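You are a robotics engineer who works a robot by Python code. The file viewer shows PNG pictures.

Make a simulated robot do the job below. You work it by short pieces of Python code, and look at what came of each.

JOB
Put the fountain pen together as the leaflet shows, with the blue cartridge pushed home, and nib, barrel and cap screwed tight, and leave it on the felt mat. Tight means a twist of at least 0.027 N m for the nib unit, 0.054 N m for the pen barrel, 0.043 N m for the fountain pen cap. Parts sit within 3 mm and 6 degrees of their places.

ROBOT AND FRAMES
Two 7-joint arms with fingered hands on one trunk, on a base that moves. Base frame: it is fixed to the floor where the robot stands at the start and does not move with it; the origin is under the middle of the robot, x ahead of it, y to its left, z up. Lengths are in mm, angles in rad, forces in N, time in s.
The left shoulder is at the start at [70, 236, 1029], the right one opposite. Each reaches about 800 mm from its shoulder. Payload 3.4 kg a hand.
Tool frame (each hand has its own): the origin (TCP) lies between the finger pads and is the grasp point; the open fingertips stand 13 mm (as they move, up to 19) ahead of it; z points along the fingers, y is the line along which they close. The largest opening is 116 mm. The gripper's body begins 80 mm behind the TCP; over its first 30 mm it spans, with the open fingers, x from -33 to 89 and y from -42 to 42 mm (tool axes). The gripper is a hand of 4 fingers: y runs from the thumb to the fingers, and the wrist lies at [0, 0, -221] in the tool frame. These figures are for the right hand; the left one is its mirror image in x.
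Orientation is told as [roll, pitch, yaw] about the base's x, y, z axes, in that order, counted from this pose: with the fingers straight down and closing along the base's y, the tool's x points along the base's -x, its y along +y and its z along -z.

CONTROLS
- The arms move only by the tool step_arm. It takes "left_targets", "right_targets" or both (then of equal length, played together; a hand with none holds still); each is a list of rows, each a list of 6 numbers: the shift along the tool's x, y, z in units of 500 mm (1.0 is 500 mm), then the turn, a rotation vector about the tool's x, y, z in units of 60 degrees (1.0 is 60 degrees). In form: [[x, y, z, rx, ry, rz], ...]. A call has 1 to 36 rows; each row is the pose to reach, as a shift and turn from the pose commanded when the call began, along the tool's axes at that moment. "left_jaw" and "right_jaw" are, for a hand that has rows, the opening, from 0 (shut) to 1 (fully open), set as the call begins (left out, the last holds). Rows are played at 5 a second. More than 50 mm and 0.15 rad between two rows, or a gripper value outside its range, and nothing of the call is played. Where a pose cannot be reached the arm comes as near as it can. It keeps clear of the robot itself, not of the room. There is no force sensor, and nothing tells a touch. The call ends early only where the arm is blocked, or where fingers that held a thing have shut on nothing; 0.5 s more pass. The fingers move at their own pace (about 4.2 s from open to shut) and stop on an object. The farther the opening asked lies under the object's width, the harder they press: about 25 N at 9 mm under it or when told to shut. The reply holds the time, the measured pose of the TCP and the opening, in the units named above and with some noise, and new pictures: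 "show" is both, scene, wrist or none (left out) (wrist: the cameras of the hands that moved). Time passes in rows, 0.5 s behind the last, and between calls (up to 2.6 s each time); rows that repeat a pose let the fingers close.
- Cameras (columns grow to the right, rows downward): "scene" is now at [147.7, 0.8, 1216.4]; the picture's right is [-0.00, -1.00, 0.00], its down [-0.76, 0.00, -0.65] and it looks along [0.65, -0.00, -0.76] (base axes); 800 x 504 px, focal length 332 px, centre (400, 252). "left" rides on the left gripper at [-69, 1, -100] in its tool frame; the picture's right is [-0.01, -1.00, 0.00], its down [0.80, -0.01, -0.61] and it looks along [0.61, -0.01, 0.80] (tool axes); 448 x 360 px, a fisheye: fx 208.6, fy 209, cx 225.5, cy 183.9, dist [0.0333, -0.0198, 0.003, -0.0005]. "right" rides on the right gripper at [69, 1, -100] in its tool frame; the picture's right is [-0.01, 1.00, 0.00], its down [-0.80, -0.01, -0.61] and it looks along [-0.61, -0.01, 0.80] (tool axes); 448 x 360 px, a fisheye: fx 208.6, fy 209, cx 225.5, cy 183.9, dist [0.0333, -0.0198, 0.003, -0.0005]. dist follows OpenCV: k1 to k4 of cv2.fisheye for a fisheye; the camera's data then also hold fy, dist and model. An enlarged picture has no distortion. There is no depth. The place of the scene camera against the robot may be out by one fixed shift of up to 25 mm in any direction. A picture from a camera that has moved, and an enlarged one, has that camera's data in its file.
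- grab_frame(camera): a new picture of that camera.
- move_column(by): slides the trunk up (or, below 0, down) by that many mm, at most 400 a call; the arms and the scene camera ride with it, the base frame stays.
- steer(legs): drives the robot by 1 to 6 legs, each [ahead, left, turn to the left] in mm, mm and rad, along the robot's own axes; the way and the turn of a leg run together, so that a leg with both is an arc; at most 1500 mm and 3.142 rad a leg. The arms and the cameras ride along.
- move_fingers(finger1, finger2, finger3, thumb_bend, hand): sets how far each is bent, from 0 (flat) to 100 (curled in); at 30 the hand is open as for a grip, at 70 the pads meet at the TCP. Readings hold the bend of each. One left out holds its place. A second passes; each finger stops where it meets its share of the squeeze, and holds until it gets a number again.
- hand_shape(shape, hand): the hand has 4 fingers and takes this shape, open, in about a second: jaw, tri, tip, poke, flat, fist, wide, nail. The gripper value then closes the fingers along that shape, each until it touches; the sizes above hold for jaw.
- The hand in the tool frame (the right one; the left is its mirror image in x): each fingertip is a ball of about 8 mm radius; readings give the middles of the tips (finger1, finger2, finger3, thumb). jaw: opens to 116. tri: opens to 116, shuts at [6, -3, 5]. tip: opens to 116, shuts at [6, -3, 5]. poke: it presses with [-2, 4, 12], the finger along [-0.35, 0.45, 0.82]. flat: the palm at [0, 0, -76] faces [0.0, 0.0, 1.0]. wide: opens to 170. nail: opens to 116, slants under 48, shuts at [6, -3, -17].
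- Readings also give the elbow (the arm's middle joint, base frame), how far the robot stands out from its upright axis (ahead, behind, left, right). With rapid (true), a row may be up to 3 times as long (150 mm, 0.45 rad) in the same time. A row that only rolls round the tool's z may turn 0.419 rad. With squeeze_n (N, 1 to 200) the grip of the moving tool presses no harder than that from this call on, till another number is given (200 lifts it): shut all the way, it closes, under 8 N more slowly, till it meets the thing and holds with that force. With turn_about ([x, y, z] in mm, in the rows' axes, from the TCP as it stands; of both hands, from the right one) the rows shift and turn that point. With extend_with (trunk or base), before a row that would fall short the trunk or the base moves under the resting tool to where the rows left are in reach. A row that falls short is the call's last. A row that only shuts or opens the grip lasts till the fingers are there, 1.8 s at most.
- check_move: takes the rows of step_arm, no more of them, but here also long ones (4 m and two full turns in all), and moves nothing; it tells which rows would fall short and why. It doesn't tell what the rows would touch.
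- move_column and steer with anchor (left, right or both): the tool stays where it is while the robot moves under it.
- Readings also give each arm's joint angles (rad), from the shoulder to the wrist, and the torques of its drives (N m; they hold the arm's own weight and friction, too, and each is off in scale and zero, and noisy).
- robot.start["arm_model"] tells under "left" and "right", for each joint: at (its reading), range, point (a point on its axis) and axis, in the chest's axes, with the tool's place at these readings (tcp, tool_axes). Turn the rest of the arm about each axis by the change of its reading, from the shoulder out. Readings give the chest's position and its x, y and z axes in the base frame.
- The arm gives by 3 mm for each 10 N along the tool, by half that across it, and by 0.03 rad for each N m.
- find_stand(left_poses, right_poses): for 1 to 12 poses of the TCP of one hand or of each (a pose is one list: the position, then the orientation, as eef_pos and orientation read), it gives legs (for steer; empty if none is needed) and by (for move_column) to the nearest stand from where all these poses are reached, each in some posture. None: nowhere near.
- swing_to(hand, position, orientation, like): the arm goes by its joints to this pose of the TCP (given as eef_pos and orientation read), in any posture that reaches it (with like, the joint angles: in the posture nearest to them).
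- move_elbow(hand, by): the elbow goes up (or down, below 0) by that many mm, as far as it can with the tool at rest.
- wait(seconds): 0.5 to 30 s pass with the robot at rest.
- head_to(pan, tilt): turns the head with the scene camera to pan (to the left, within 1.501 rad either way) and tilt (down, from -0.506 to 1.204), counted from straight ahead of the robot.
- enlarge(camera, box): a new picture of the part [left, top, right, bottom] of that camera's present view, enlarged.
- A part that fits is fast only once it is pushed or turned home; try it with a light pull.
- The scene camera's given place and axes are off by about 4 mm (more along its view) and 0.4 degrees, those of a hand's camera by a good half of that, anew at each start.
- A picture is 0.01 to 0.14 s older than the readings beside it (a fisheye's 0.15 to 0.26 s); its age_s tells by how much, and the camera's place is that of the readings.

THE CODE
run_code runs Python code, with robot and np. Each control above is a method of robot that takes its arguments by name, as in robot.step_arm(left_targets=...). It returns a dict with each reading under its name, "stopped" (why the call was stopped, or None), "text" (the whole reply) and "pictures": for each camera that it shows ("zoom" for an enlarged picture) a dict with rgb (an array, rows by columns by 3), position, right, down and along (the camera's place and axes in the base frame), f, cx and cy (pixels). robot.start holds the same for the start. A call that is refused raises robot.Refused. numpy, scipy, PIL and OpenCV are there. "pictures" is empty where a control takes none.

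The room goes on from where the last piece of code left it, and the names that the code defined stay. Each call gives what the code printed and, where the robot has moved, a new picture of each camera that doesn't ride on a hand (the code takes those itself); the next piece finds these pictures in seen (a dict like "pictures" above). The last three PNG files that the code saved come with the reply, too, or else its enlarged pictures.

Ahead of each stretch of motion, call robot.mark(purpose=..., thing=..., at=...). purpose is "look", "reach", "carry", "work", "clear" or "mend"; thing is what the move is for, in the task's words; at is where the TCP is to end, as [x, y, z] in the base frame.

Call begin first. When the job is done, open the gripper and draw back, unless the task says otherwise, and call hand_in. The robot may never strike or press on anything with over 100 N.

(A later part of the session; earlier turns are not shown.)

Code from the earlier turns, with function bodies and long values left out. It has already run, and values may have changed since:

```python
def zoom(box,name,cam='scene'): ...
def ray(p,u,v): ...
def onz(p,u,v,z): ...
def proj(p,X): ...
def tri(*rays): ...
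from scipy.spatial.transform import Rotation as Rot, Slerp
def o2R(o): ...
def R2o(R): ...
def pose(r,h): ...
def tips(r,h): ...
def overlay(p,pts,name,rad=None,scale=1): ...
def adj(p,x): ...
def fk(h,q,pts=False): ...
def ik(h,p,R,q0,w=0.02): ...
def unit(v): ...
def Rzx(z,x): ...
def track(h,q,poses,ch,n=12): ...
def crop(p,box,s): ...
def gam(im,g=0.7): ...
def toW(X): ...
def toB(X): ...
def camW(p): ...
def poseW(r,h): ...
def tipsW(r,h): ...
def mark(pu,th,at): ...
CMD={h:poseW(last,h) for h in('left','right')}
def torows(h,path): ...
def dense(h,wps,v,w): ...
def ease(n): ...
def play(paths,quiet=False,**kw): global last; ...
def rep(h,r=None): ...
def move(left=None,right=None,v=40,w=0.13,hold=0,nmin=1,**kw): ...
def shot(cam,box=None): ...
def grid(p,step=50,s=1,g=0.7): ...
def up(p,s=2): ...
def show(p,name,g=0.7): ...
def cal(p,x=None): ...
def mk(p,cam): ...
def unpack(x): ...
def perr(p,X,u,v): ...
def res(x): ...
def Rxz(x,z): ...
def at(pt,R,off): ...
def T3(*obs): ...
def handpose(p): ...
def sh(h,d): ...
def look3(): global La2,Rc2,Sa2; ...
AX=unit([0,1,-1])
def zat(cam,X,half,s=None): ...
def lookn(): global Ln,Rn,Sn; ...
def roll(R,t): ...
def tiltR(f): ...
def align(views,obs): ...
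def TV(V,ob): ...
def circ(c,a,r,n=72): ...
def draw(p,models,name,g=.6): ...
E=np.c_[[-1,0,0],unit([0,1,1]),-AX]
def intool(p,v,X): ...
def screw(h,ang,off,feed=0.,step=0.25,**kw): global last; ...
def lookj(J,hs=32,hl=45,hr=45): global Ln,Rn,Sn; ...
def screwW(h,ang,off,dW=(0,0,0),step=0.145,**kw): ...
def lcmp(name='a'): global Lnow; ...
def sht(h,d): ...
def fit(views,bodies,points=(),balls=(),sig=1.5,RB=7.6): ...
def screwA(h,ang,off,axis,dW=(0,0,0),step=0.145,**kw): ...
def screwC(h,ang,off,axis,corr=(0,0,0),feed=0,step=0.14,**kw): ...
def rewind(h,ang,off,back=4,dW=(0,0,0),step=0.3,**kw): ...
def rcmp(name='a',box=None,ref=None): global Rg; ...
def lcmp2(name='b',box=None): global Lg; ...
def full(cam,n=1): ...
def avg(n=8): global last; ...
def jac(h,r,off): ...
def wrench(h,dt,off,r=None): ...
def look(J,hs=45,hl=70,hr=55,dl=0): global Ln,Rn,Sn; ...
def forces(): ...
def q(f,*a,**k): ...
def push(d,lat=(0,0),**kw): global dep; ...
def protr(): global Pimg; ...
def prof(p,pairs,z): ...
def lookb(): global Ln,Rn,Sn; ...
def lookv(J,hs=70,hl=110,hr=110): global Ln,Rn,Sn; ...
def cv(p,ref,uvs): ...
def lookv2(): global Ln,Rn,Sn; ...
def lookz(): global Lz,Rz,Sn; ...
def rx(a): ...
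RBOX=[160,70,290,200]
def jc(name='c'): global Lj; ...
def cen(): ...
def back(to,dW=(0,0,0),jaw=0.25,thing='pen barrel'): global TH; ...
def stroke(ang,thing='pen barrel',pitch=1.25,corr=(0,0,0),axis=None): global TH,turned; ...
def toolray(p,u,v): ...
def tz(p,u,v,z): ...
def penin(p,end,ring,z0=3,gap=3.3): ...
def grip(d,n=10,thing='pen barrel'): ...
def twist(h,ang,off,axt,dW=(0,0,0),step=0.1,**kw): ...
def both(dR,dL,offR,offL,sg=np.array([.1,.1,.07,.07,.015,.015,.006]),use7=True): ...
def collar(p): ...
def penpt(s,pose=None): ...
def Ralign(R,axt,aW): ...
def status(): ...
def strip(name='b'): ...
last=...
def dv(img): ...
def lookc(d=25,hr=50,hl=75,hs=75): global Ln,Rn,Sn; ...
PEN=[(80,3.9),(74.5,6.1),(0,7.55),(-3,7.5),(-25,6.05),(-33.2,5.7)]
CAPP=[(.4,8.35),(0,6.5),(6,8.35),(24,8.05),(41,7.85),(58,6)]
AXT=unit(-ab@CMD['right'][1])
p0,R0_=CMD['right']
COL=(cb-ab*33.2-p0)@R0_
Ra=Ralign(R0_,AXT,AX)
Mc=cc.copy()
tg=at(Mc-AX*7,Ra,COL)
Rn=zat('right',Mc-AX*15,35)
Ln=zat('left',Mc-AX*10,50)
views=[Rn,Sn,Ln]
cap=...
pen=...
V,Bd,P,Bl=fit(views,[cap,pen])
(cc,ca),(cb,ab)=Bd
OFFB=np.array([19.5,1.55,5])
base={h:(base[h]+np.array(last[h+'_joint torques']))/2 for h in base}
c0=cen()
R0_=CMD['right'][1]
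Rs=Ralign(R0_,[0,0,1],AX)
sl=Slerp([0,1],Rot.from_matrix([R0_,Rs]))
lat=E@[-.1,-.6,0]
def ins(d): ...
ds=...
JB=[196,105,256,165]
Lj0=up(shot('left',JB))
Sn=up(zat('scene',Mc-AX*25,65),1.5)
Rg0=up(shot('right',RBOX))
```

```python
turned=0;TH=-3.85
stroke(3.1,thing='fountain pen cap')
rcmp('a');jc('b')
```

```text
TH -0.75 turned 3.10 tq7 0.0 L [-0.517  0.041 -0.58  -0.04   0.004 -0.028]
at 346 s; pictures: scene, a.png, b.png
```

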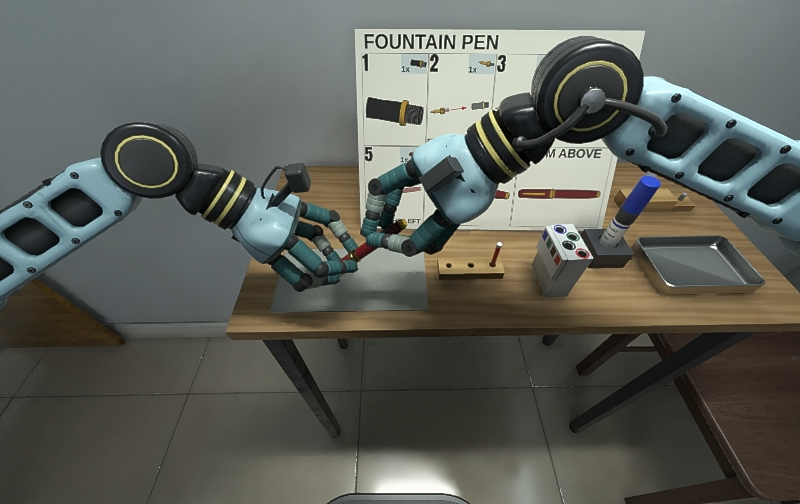

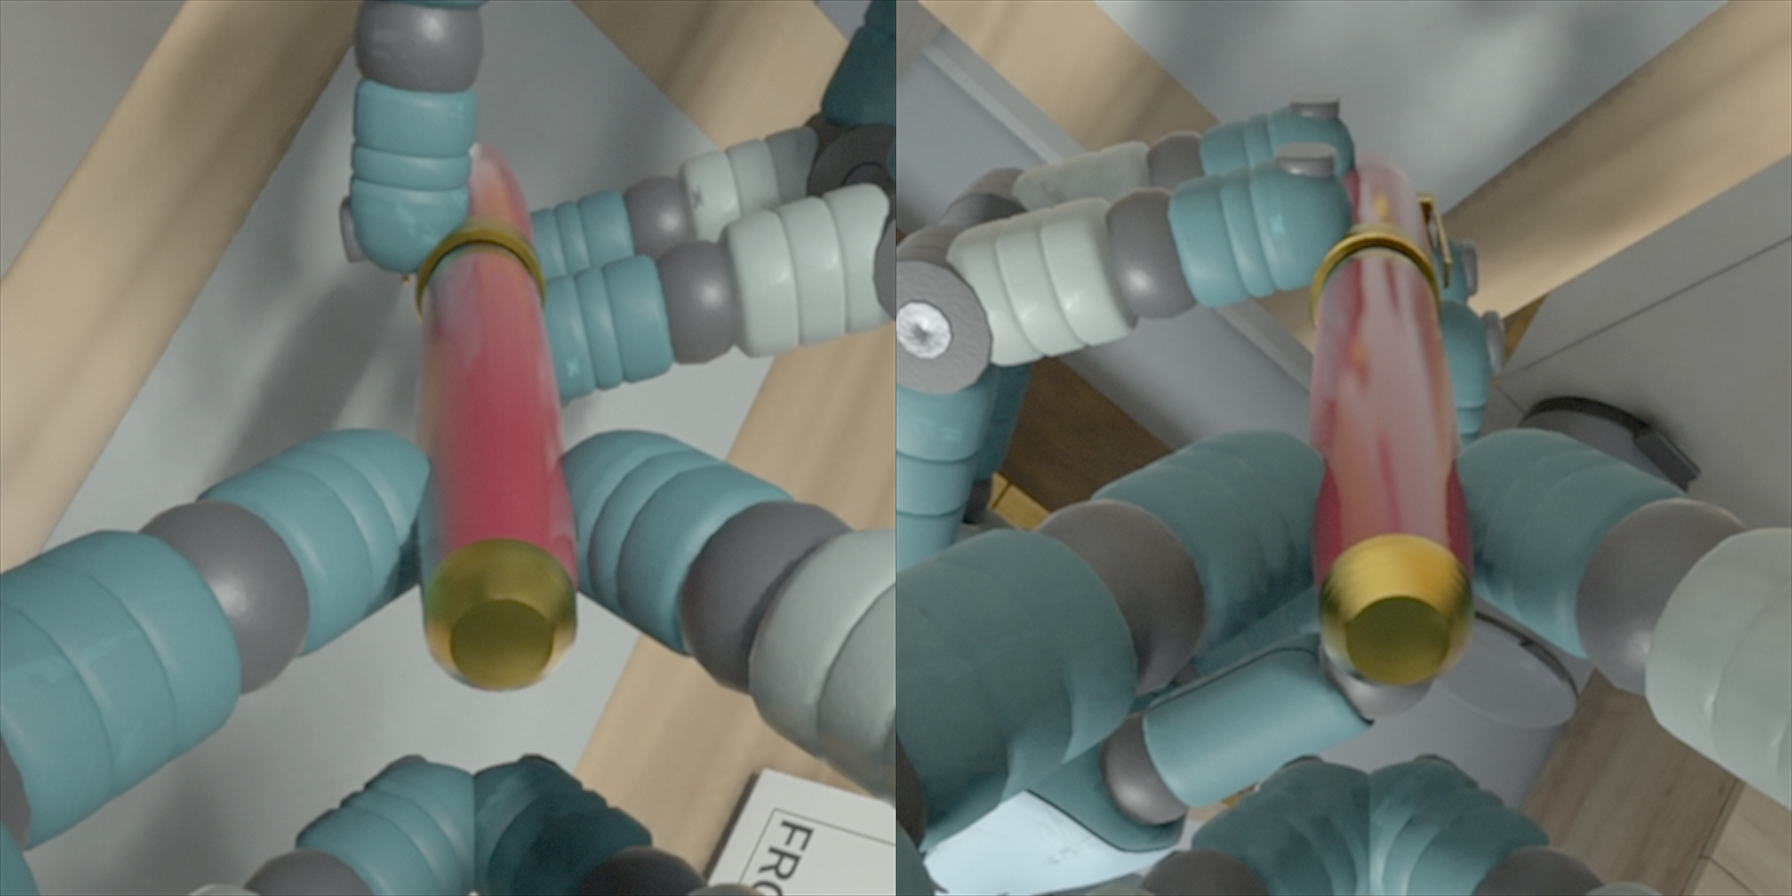

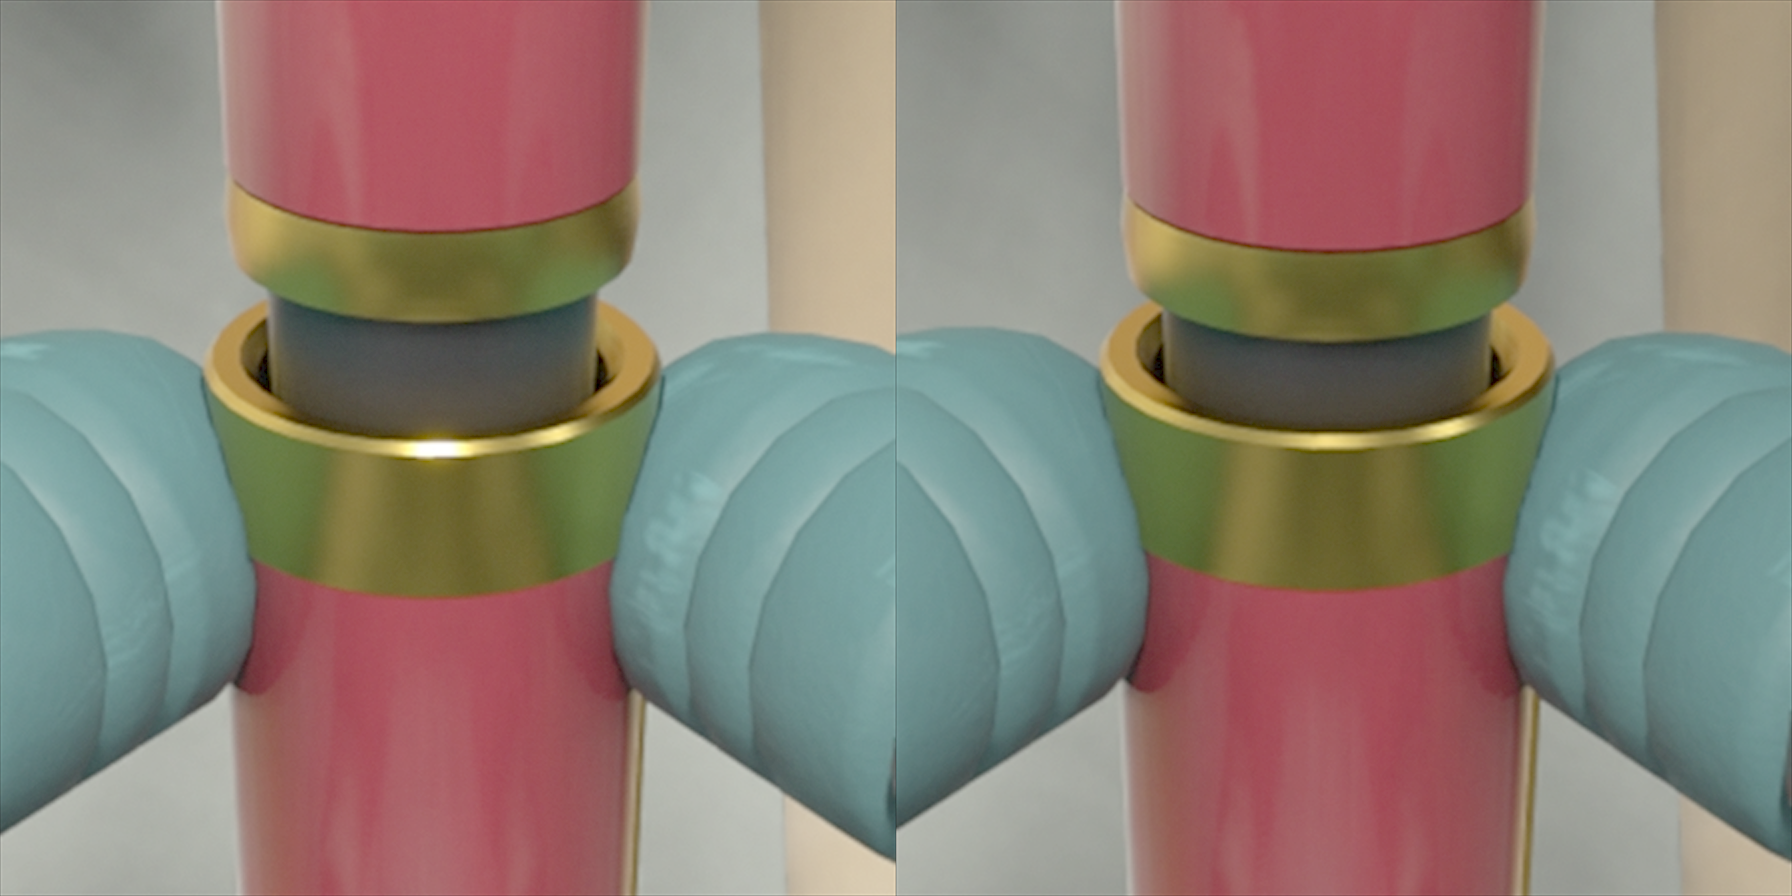

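```python
stroke(3.05,thing='fountain pen cap',pitch=1.6)
jc('c');ims=[];status()
rcmp('a')
```

```text
TH 2.30 turned 6.15 tq7 0.06 L [-1.083 -0.074 -0.648 -0.079  0.004 -0.017]
TH 2.30 tq7 0.06 0.03 L [-1.083 -0.074 -0.648 -0.079  0.004 -0.017] R [-1.503 -0.829 -2.002  0.026  0.002  0.041] [[19.0, 13.4, 4.3], [19.3, -12.7, 4.5]] [[18.6, 14.1, 4.3], [18.0, -10.2, 3.1]]
at 351 s; pictures: scene, c.png, a.png
```

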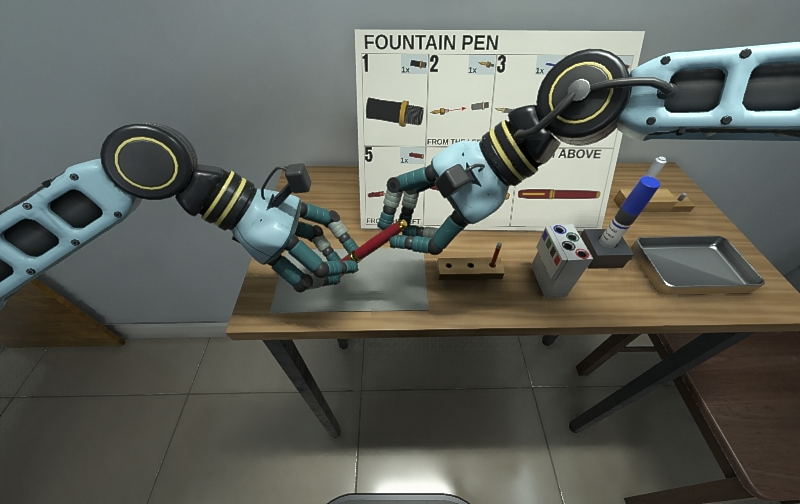

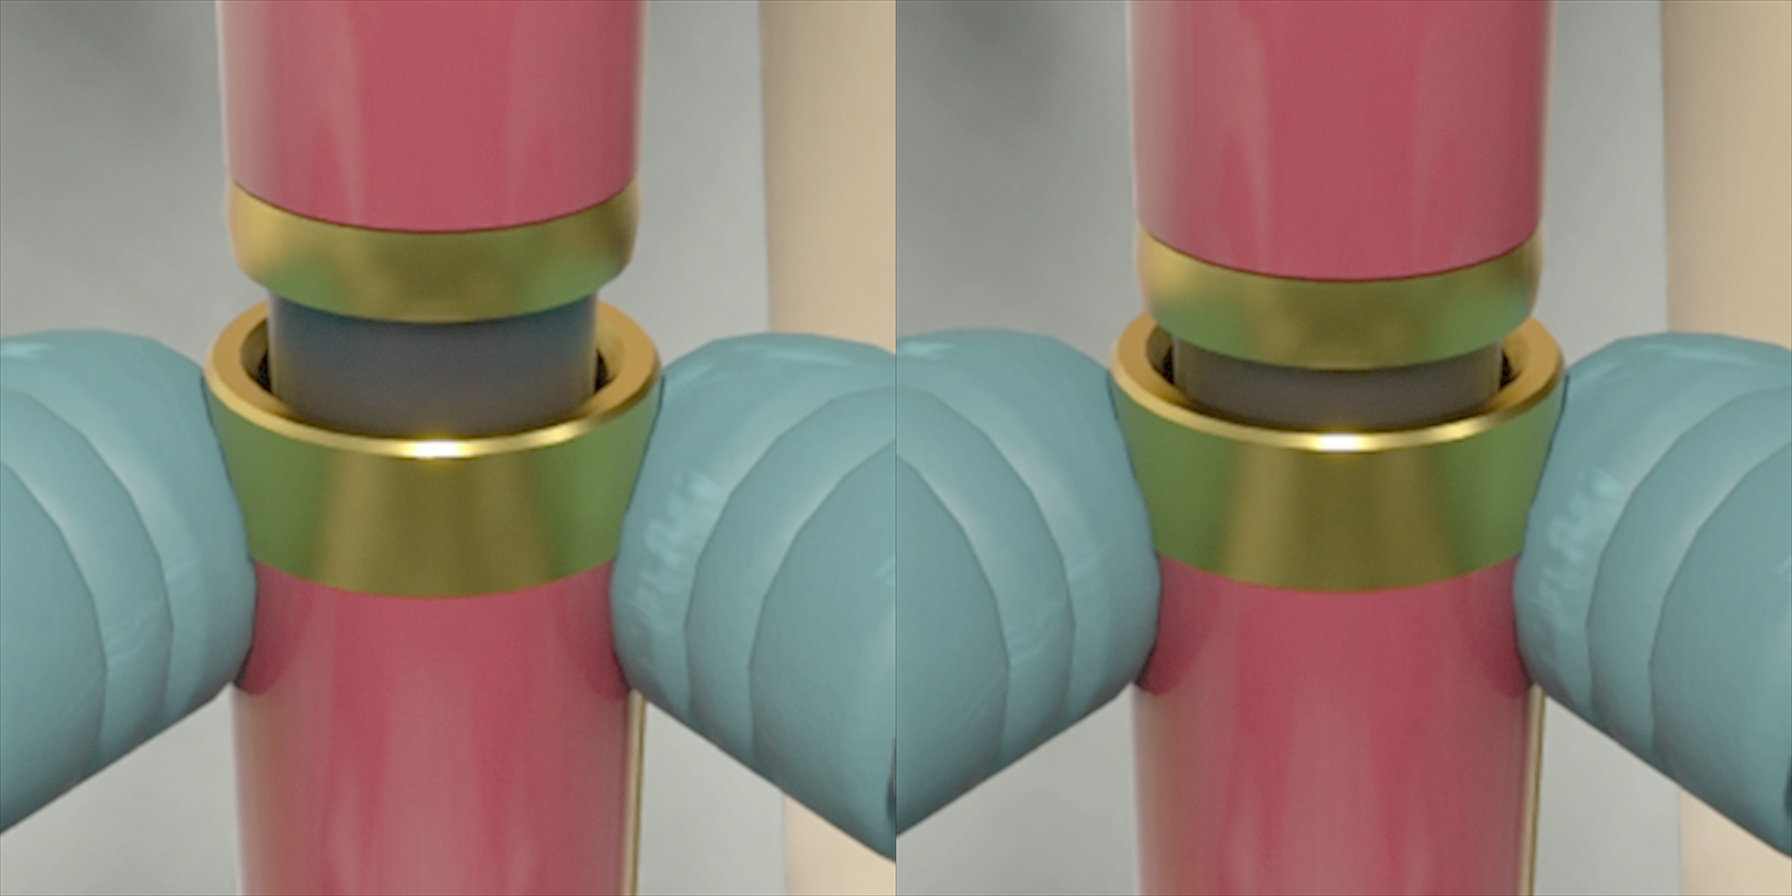

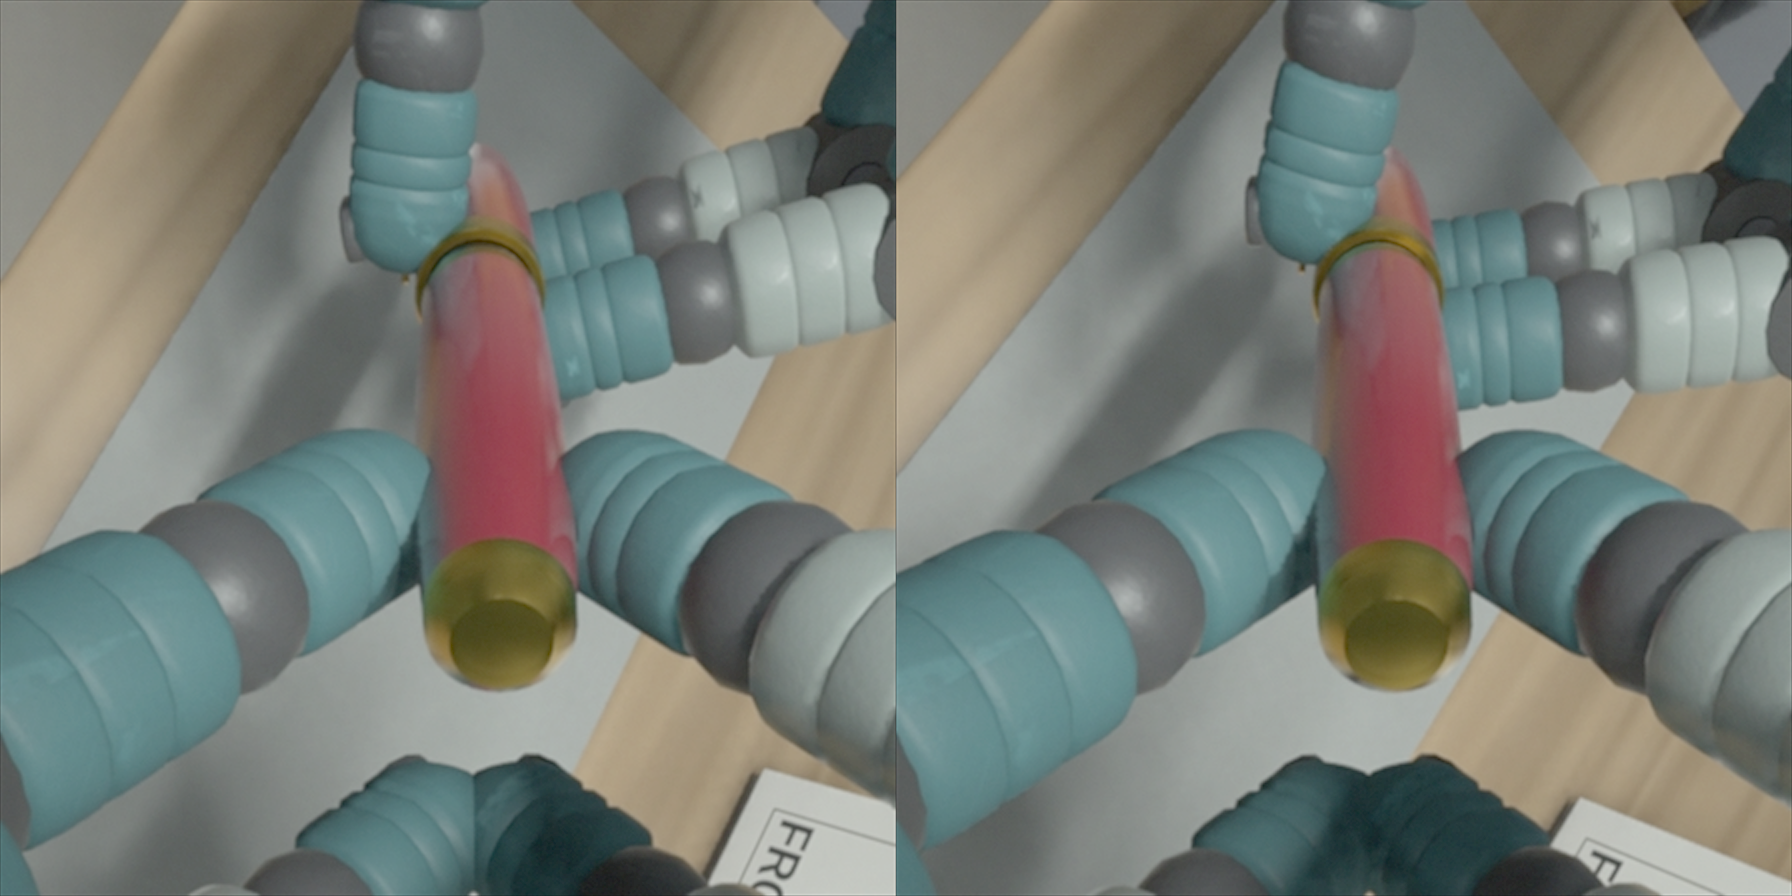

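```python
back(-3.9,thing='fountain pen cap')
rcmp('a');jc('c');print(last['left_fingertips'])
```

```text
["right joints allow a turn about the tool's z of: [6.283, -0.175]"]
right p [422.4  -1.1 911.3] err [ 0.3 -0.3 -1.2] [-0.    -0.004 -0.001] gap 28.9 bend [60.0, 60.0, 60.0, 60.0] 
  tips [[18.8, 21.9, 4.8], [-19.0, 22.0, 4.9], [-19.3, -22.2, 4.5], [18.7, -23.6, 4.8]] 
  q [1.408, 0.824, -1.262, 1.986, -1.26, 1.073, -2.808] tq [10.37, 0.01, 6.63, 0.54, 0.26, -0.41, 0.06] chest z 1028.3
[[-19.0, 14.3, 3.9], [19.2, 12.8, 4.4], [19.4, -14.5, 4.5], [-17.6, -13.2, 4.1]]
at 357 s; pictures: scene, a.png, c.png
```

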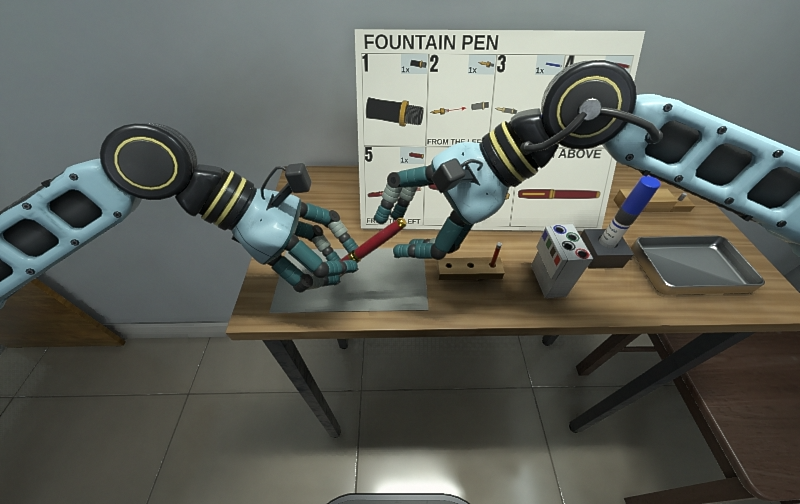

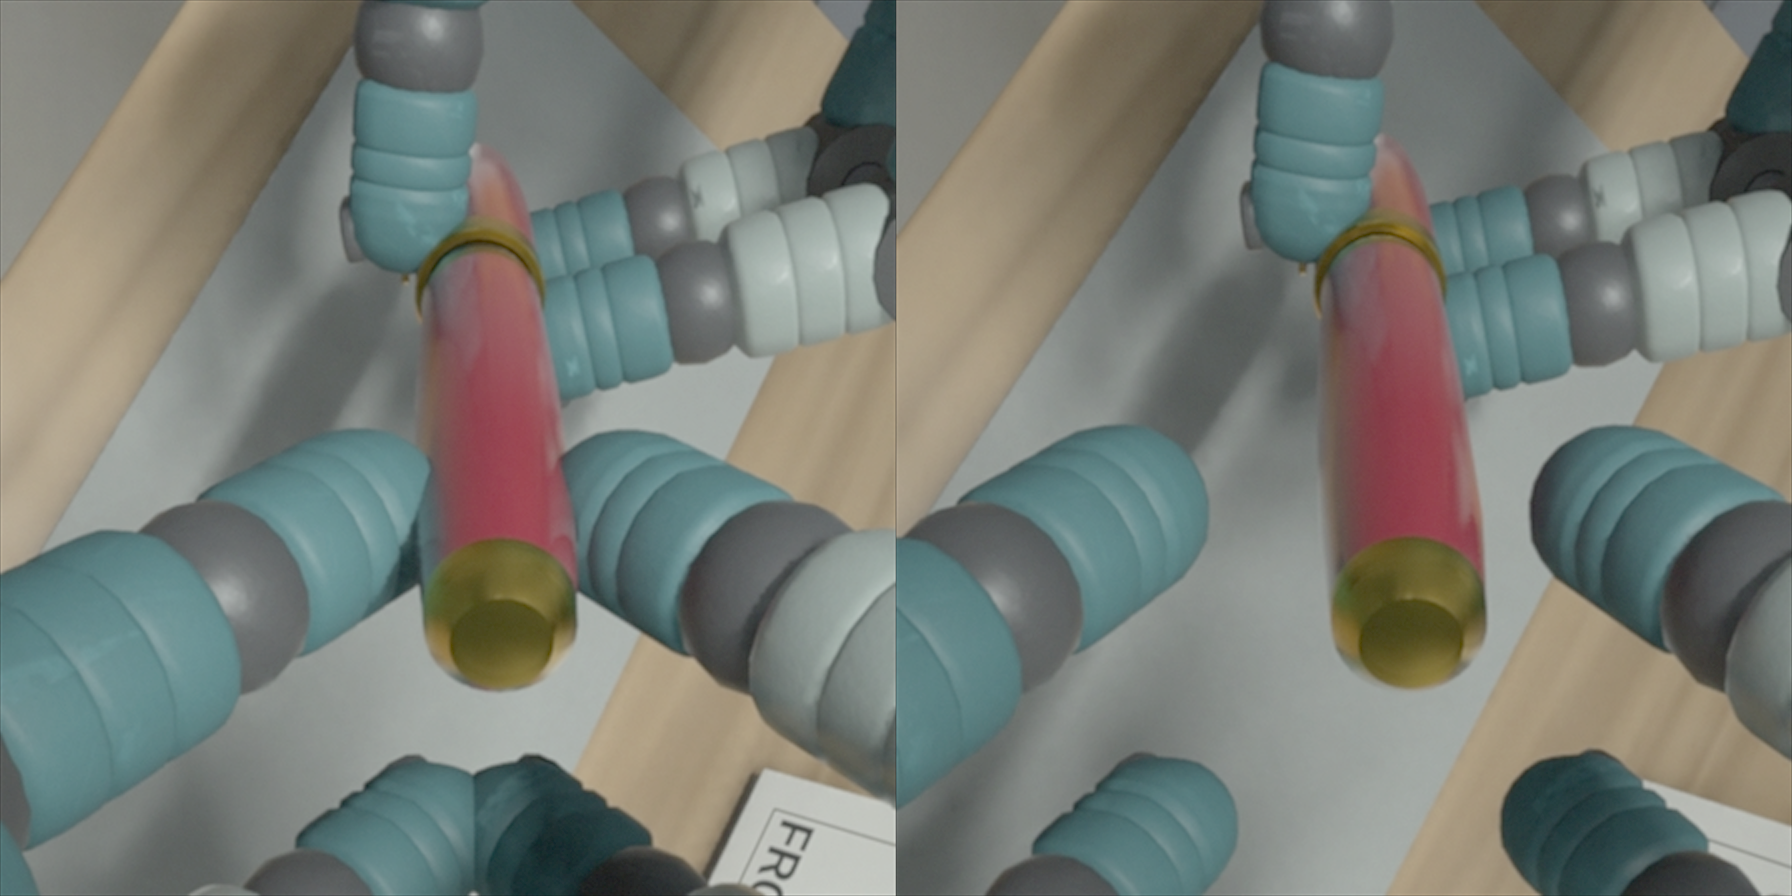

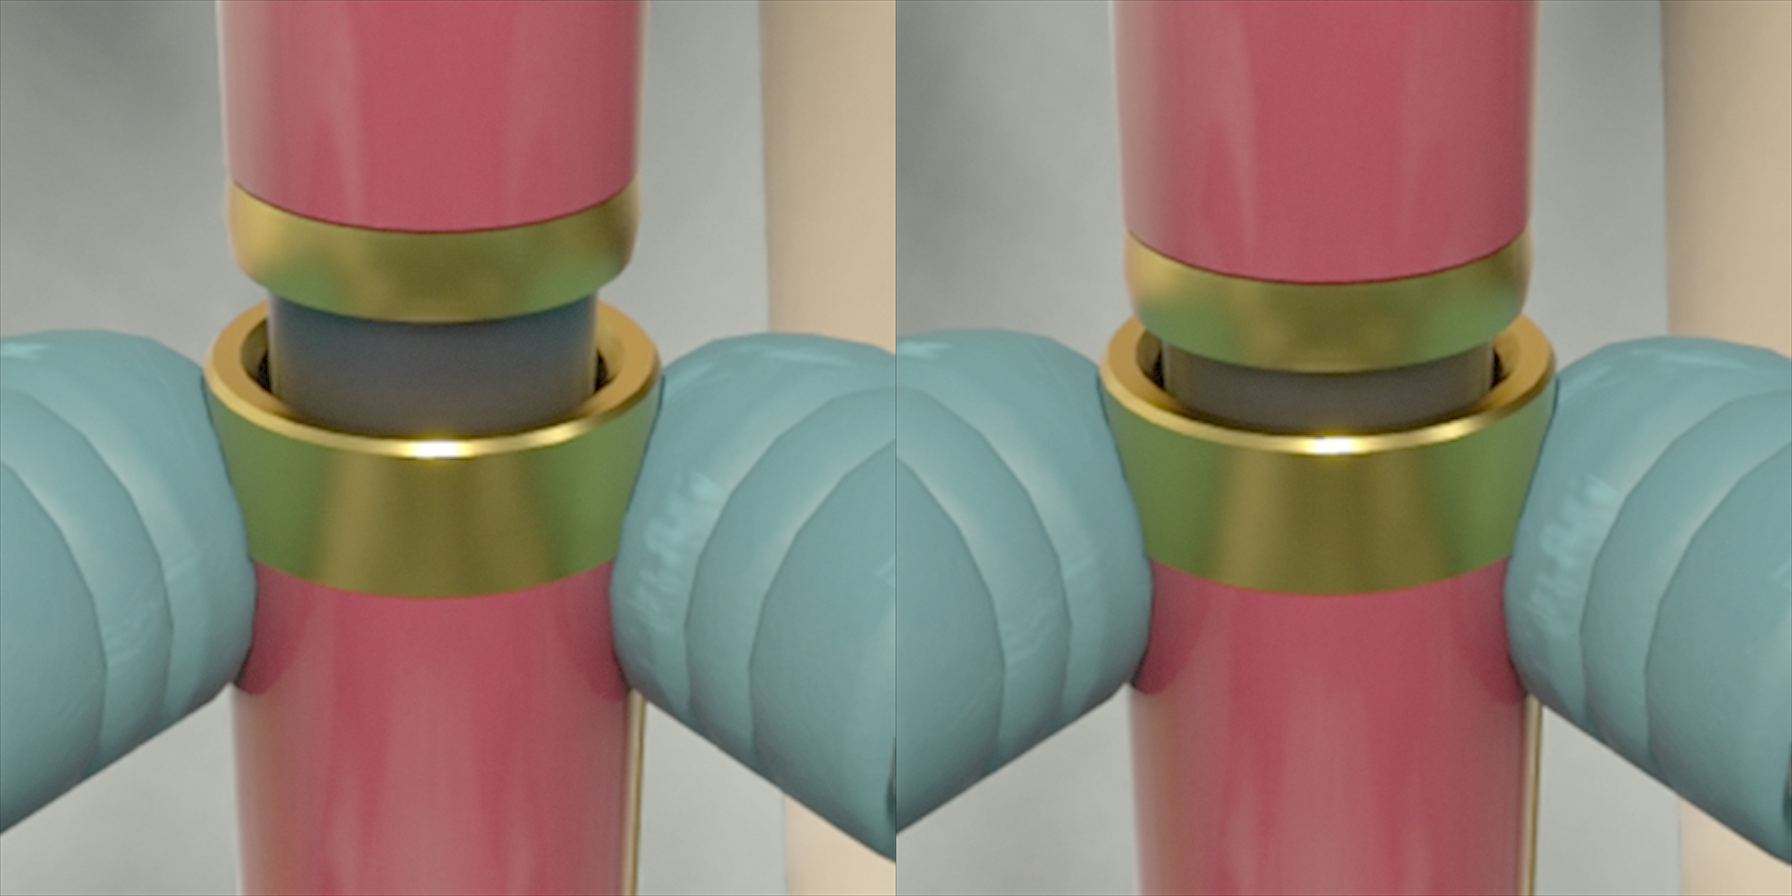

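```python
c,r=penin(Rg,(1411-896,641),(1384-896,222))
c0,r0=penin(Rg0,(502,643),(484,228))
cm=c+(r-c)*18/np.linalg.norm(r-c);print(cm)
d=[cm[0]-19.9,cm[1]-0.6,18];print(d)
```

```text
end [ 19.8   2.7 -20. ] ring [21.4  2.4 66.3] pinch [20.2  2.6  3. ] axis [ 0.018 -0.003  1.   ]
end [ 19.6   1.7 -20. ] ring [20.7  1.9 66.3] pinch [19.9  1.8  3. ] axis [0.012 0.003 1.   ]
[20.55   2.566 20.993]
[np.float64(0.6502286251477472), np.float64(1.9661134570493792), 18]
at 357 s; pictures: none, as the robot has not moved
```

```python
grip([0.5,1.9,18],200,thing='fountain pen cap')
tips=np.array(last['right_fingertips']);print((tips[0]+tips[3])/2,forces())
rcmp('a');jc('c')
```

```text
[[18.6, 12.2, 3.4], [-19.3, 4.9, 2.9], [-18.7, -4.9, 3.5], [18.5, -12.2, 3.0]] 8.6
[18.55  0.    3.2 ] (array([ 1.182, -0.106,  0.116,  0.004,  0.001,  0.021]), array([-0.336,  0.303, -2.001,  0.004, -0.011,  0.008]))
at 360 s; pictures: scene, a.png, c.png
```

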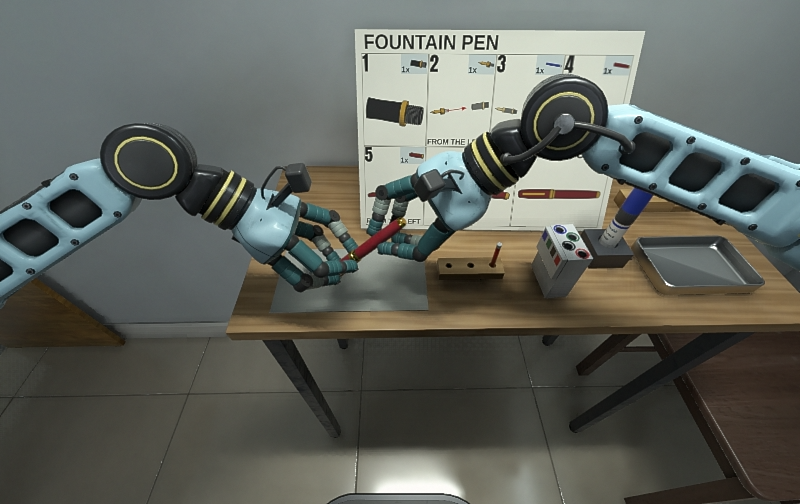

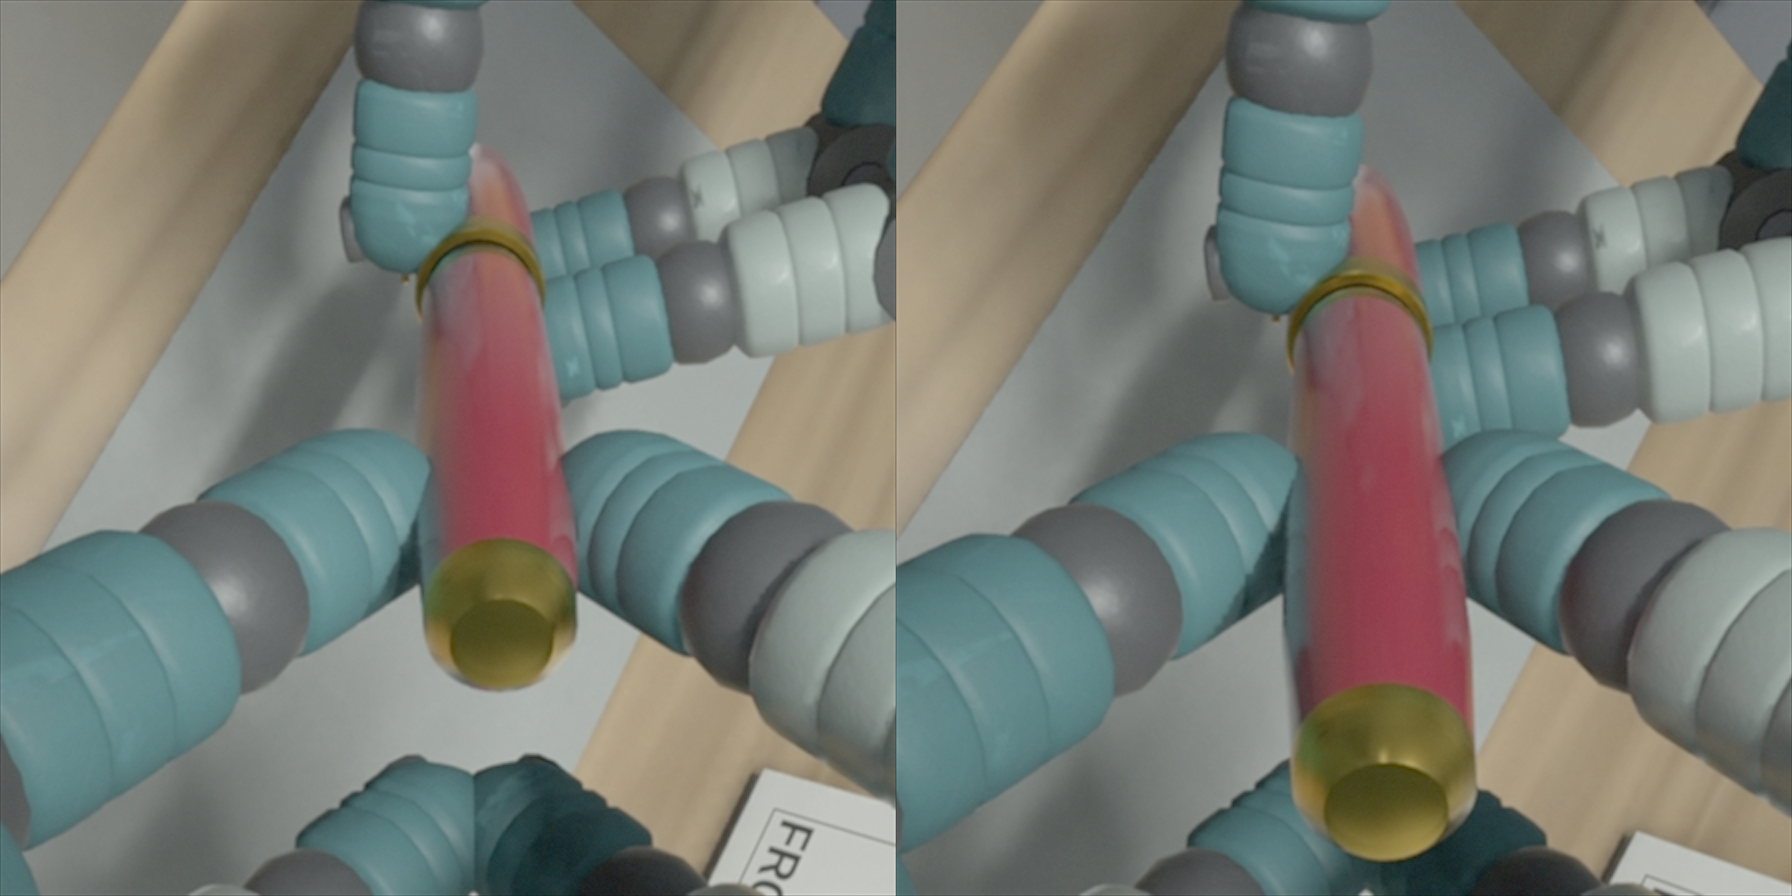

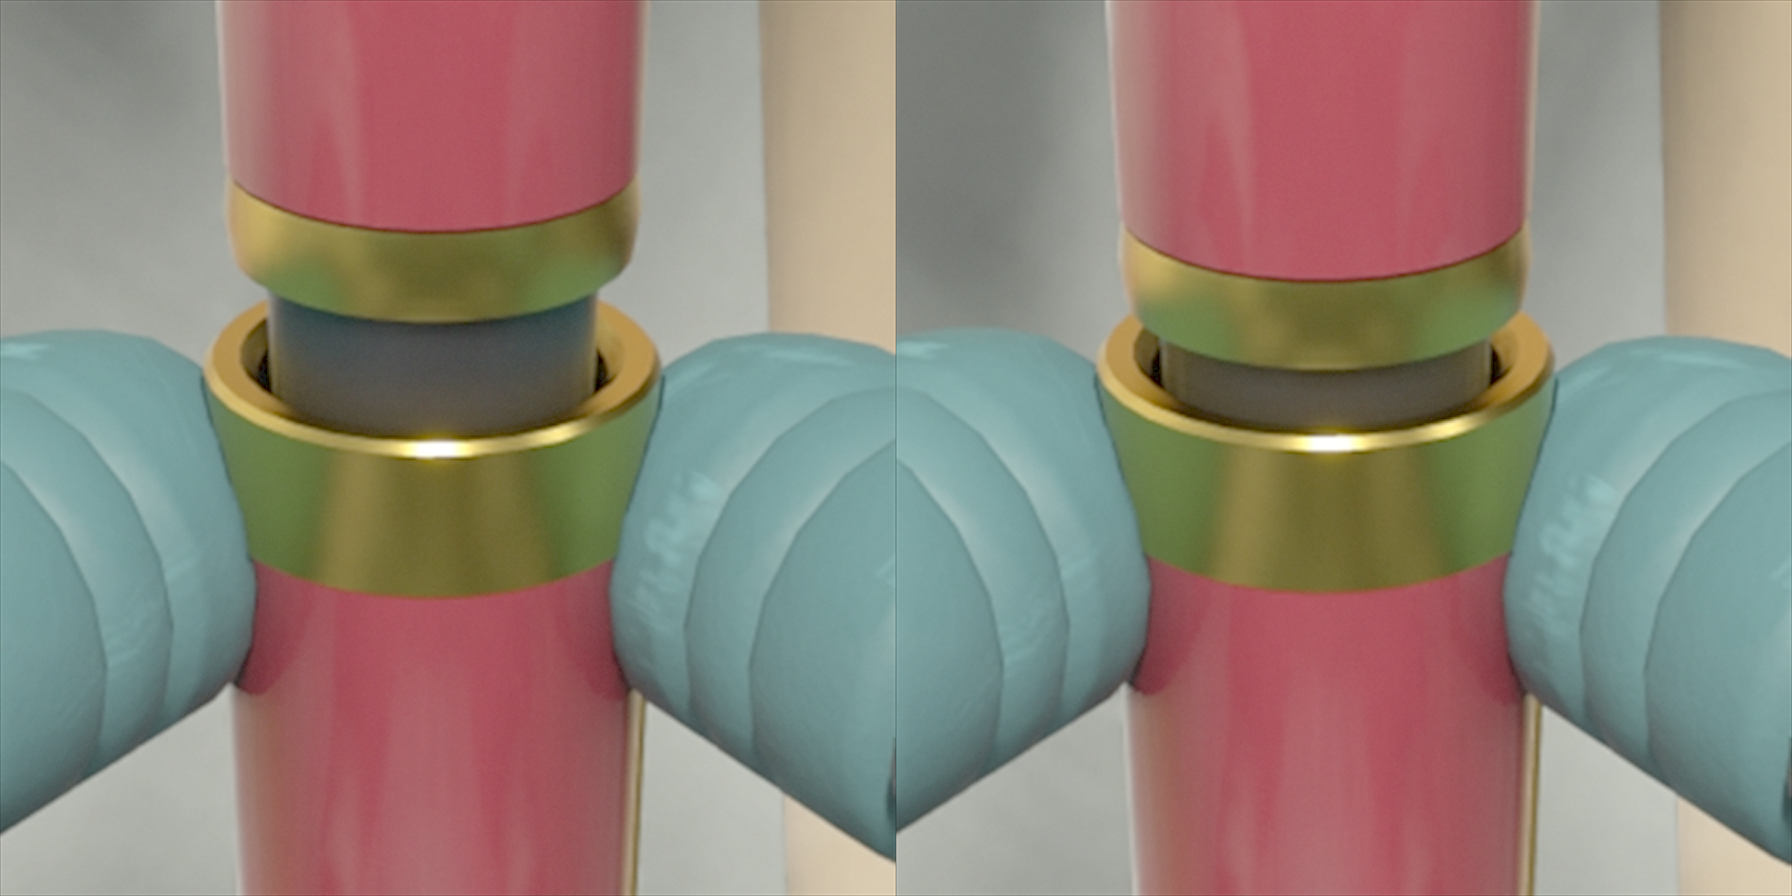

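```python
OFFB=np.array([19.6,0.35,5.]);Rg1=Rg;print(cen())
stroke(3.6,thing='fountain pen cap',pitch=1.9)
jc('c');status();rcmp('a',ref=Rg1)
```

```text
[409.862  26.828 907.626]
TH -0.30 turned 9.75 tq7 0.04 L [ 4.508 -0.726  0.009 -0.028  0.002 -0.005]
TH -0.30 tq7 0.04 0.03 L [ 4.508 -0.726  0.009 -0.028  0.002 -0.005] R [ 0.353 -1.659 -5.259 -0.014  0.005  0.037] [[19.4, 13.1, 4.0], [19.3, -13.4, 3.9]] [[18.6, 12.2, 3.4], [18.5, -12.2, 3.0]]
at 366 s; pictures: scene, c.png, a.png
```

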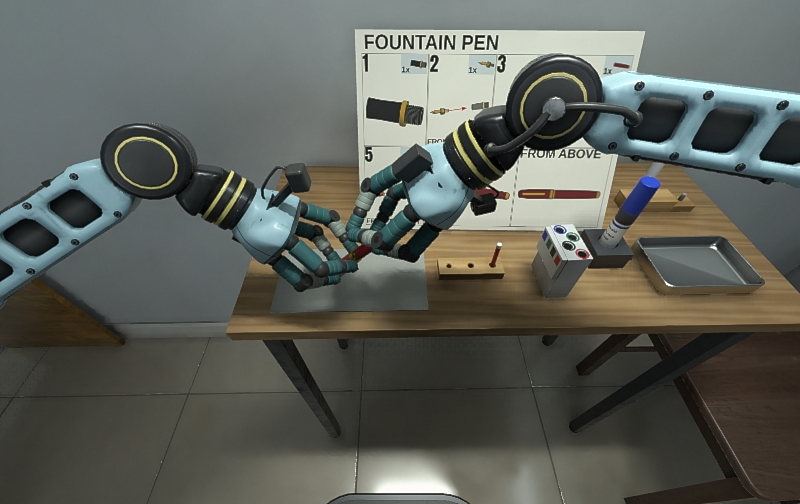

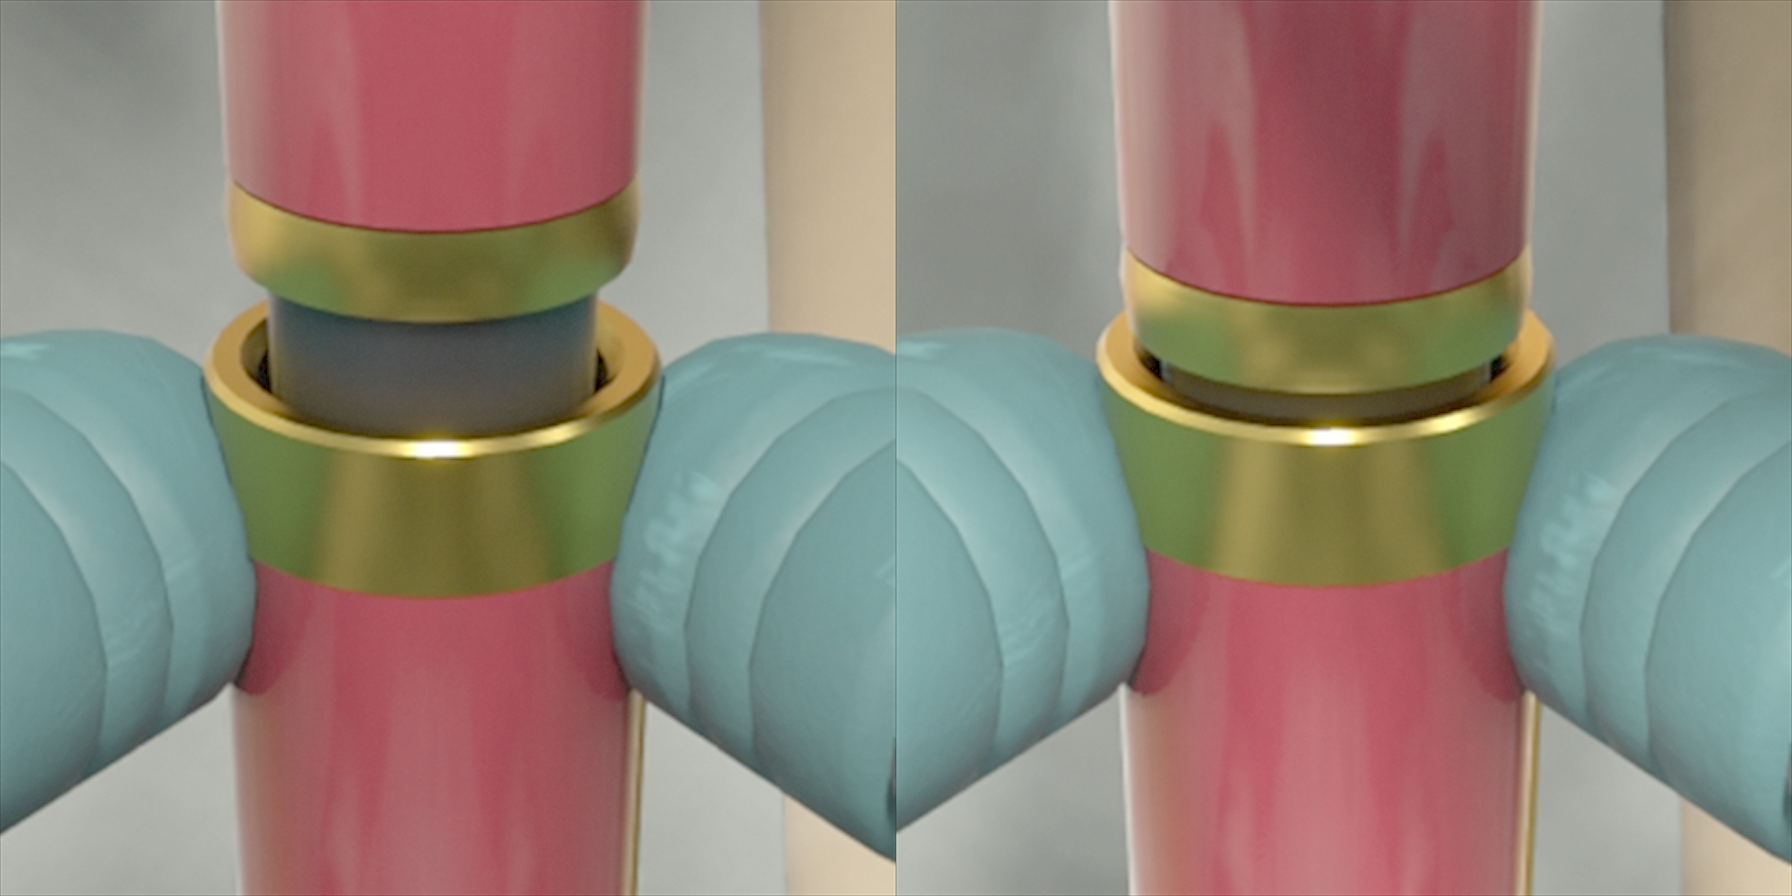

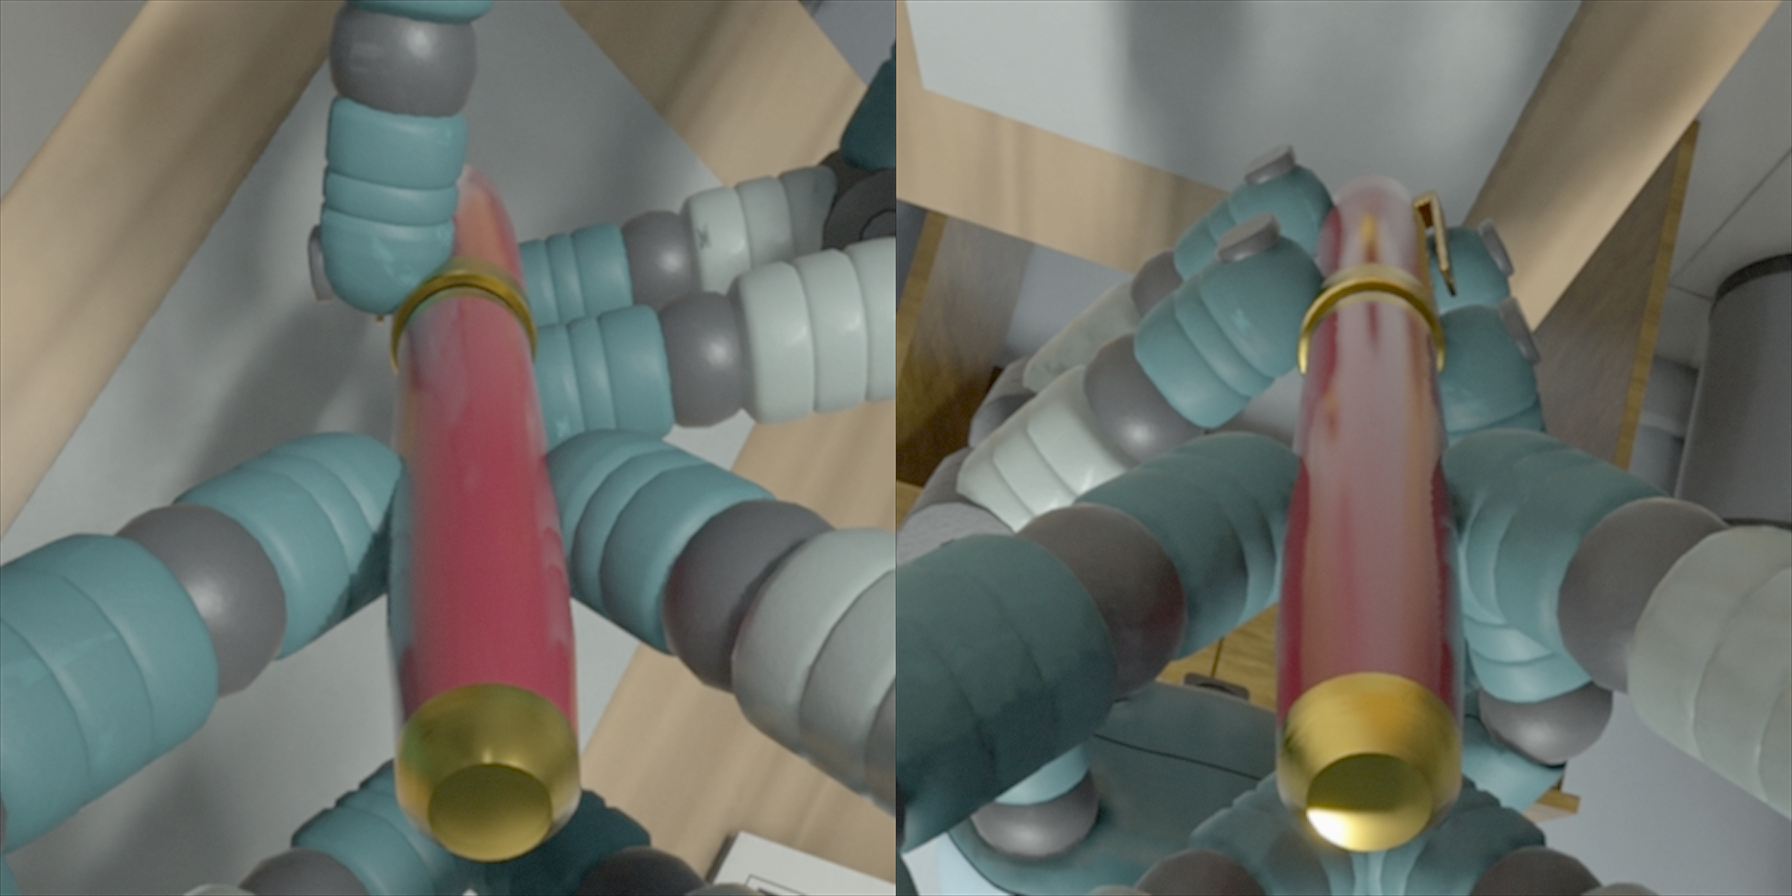

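```python
stroke(2.3,thing='fountain pen cap',pitch=1.9,corr=AX*0.6)
jc('c');status();rcmp('a',ref=Rg1)
```

```text
TH 2.00 turned 12.05 tq7 0.08 L [ 2.726  0.692 -0.004 -0.056 -0.004 -0.04 ]
TH 2.00 tq7 0.08 0.04 L [ 2.726  0.692 -0.004 -0.056 -0.004 -0.04 ] R [-0.037 -0.312 -4.57   0.021  0.006  0.051] [[19.4, 13.1, 4.0], [19.3, -13.4, 3.9]] [[18.6, 12.2, 3.4], [18.5, -12.2, 3.0]]
at 370 s; pictures: scene, c.png, a.png
```

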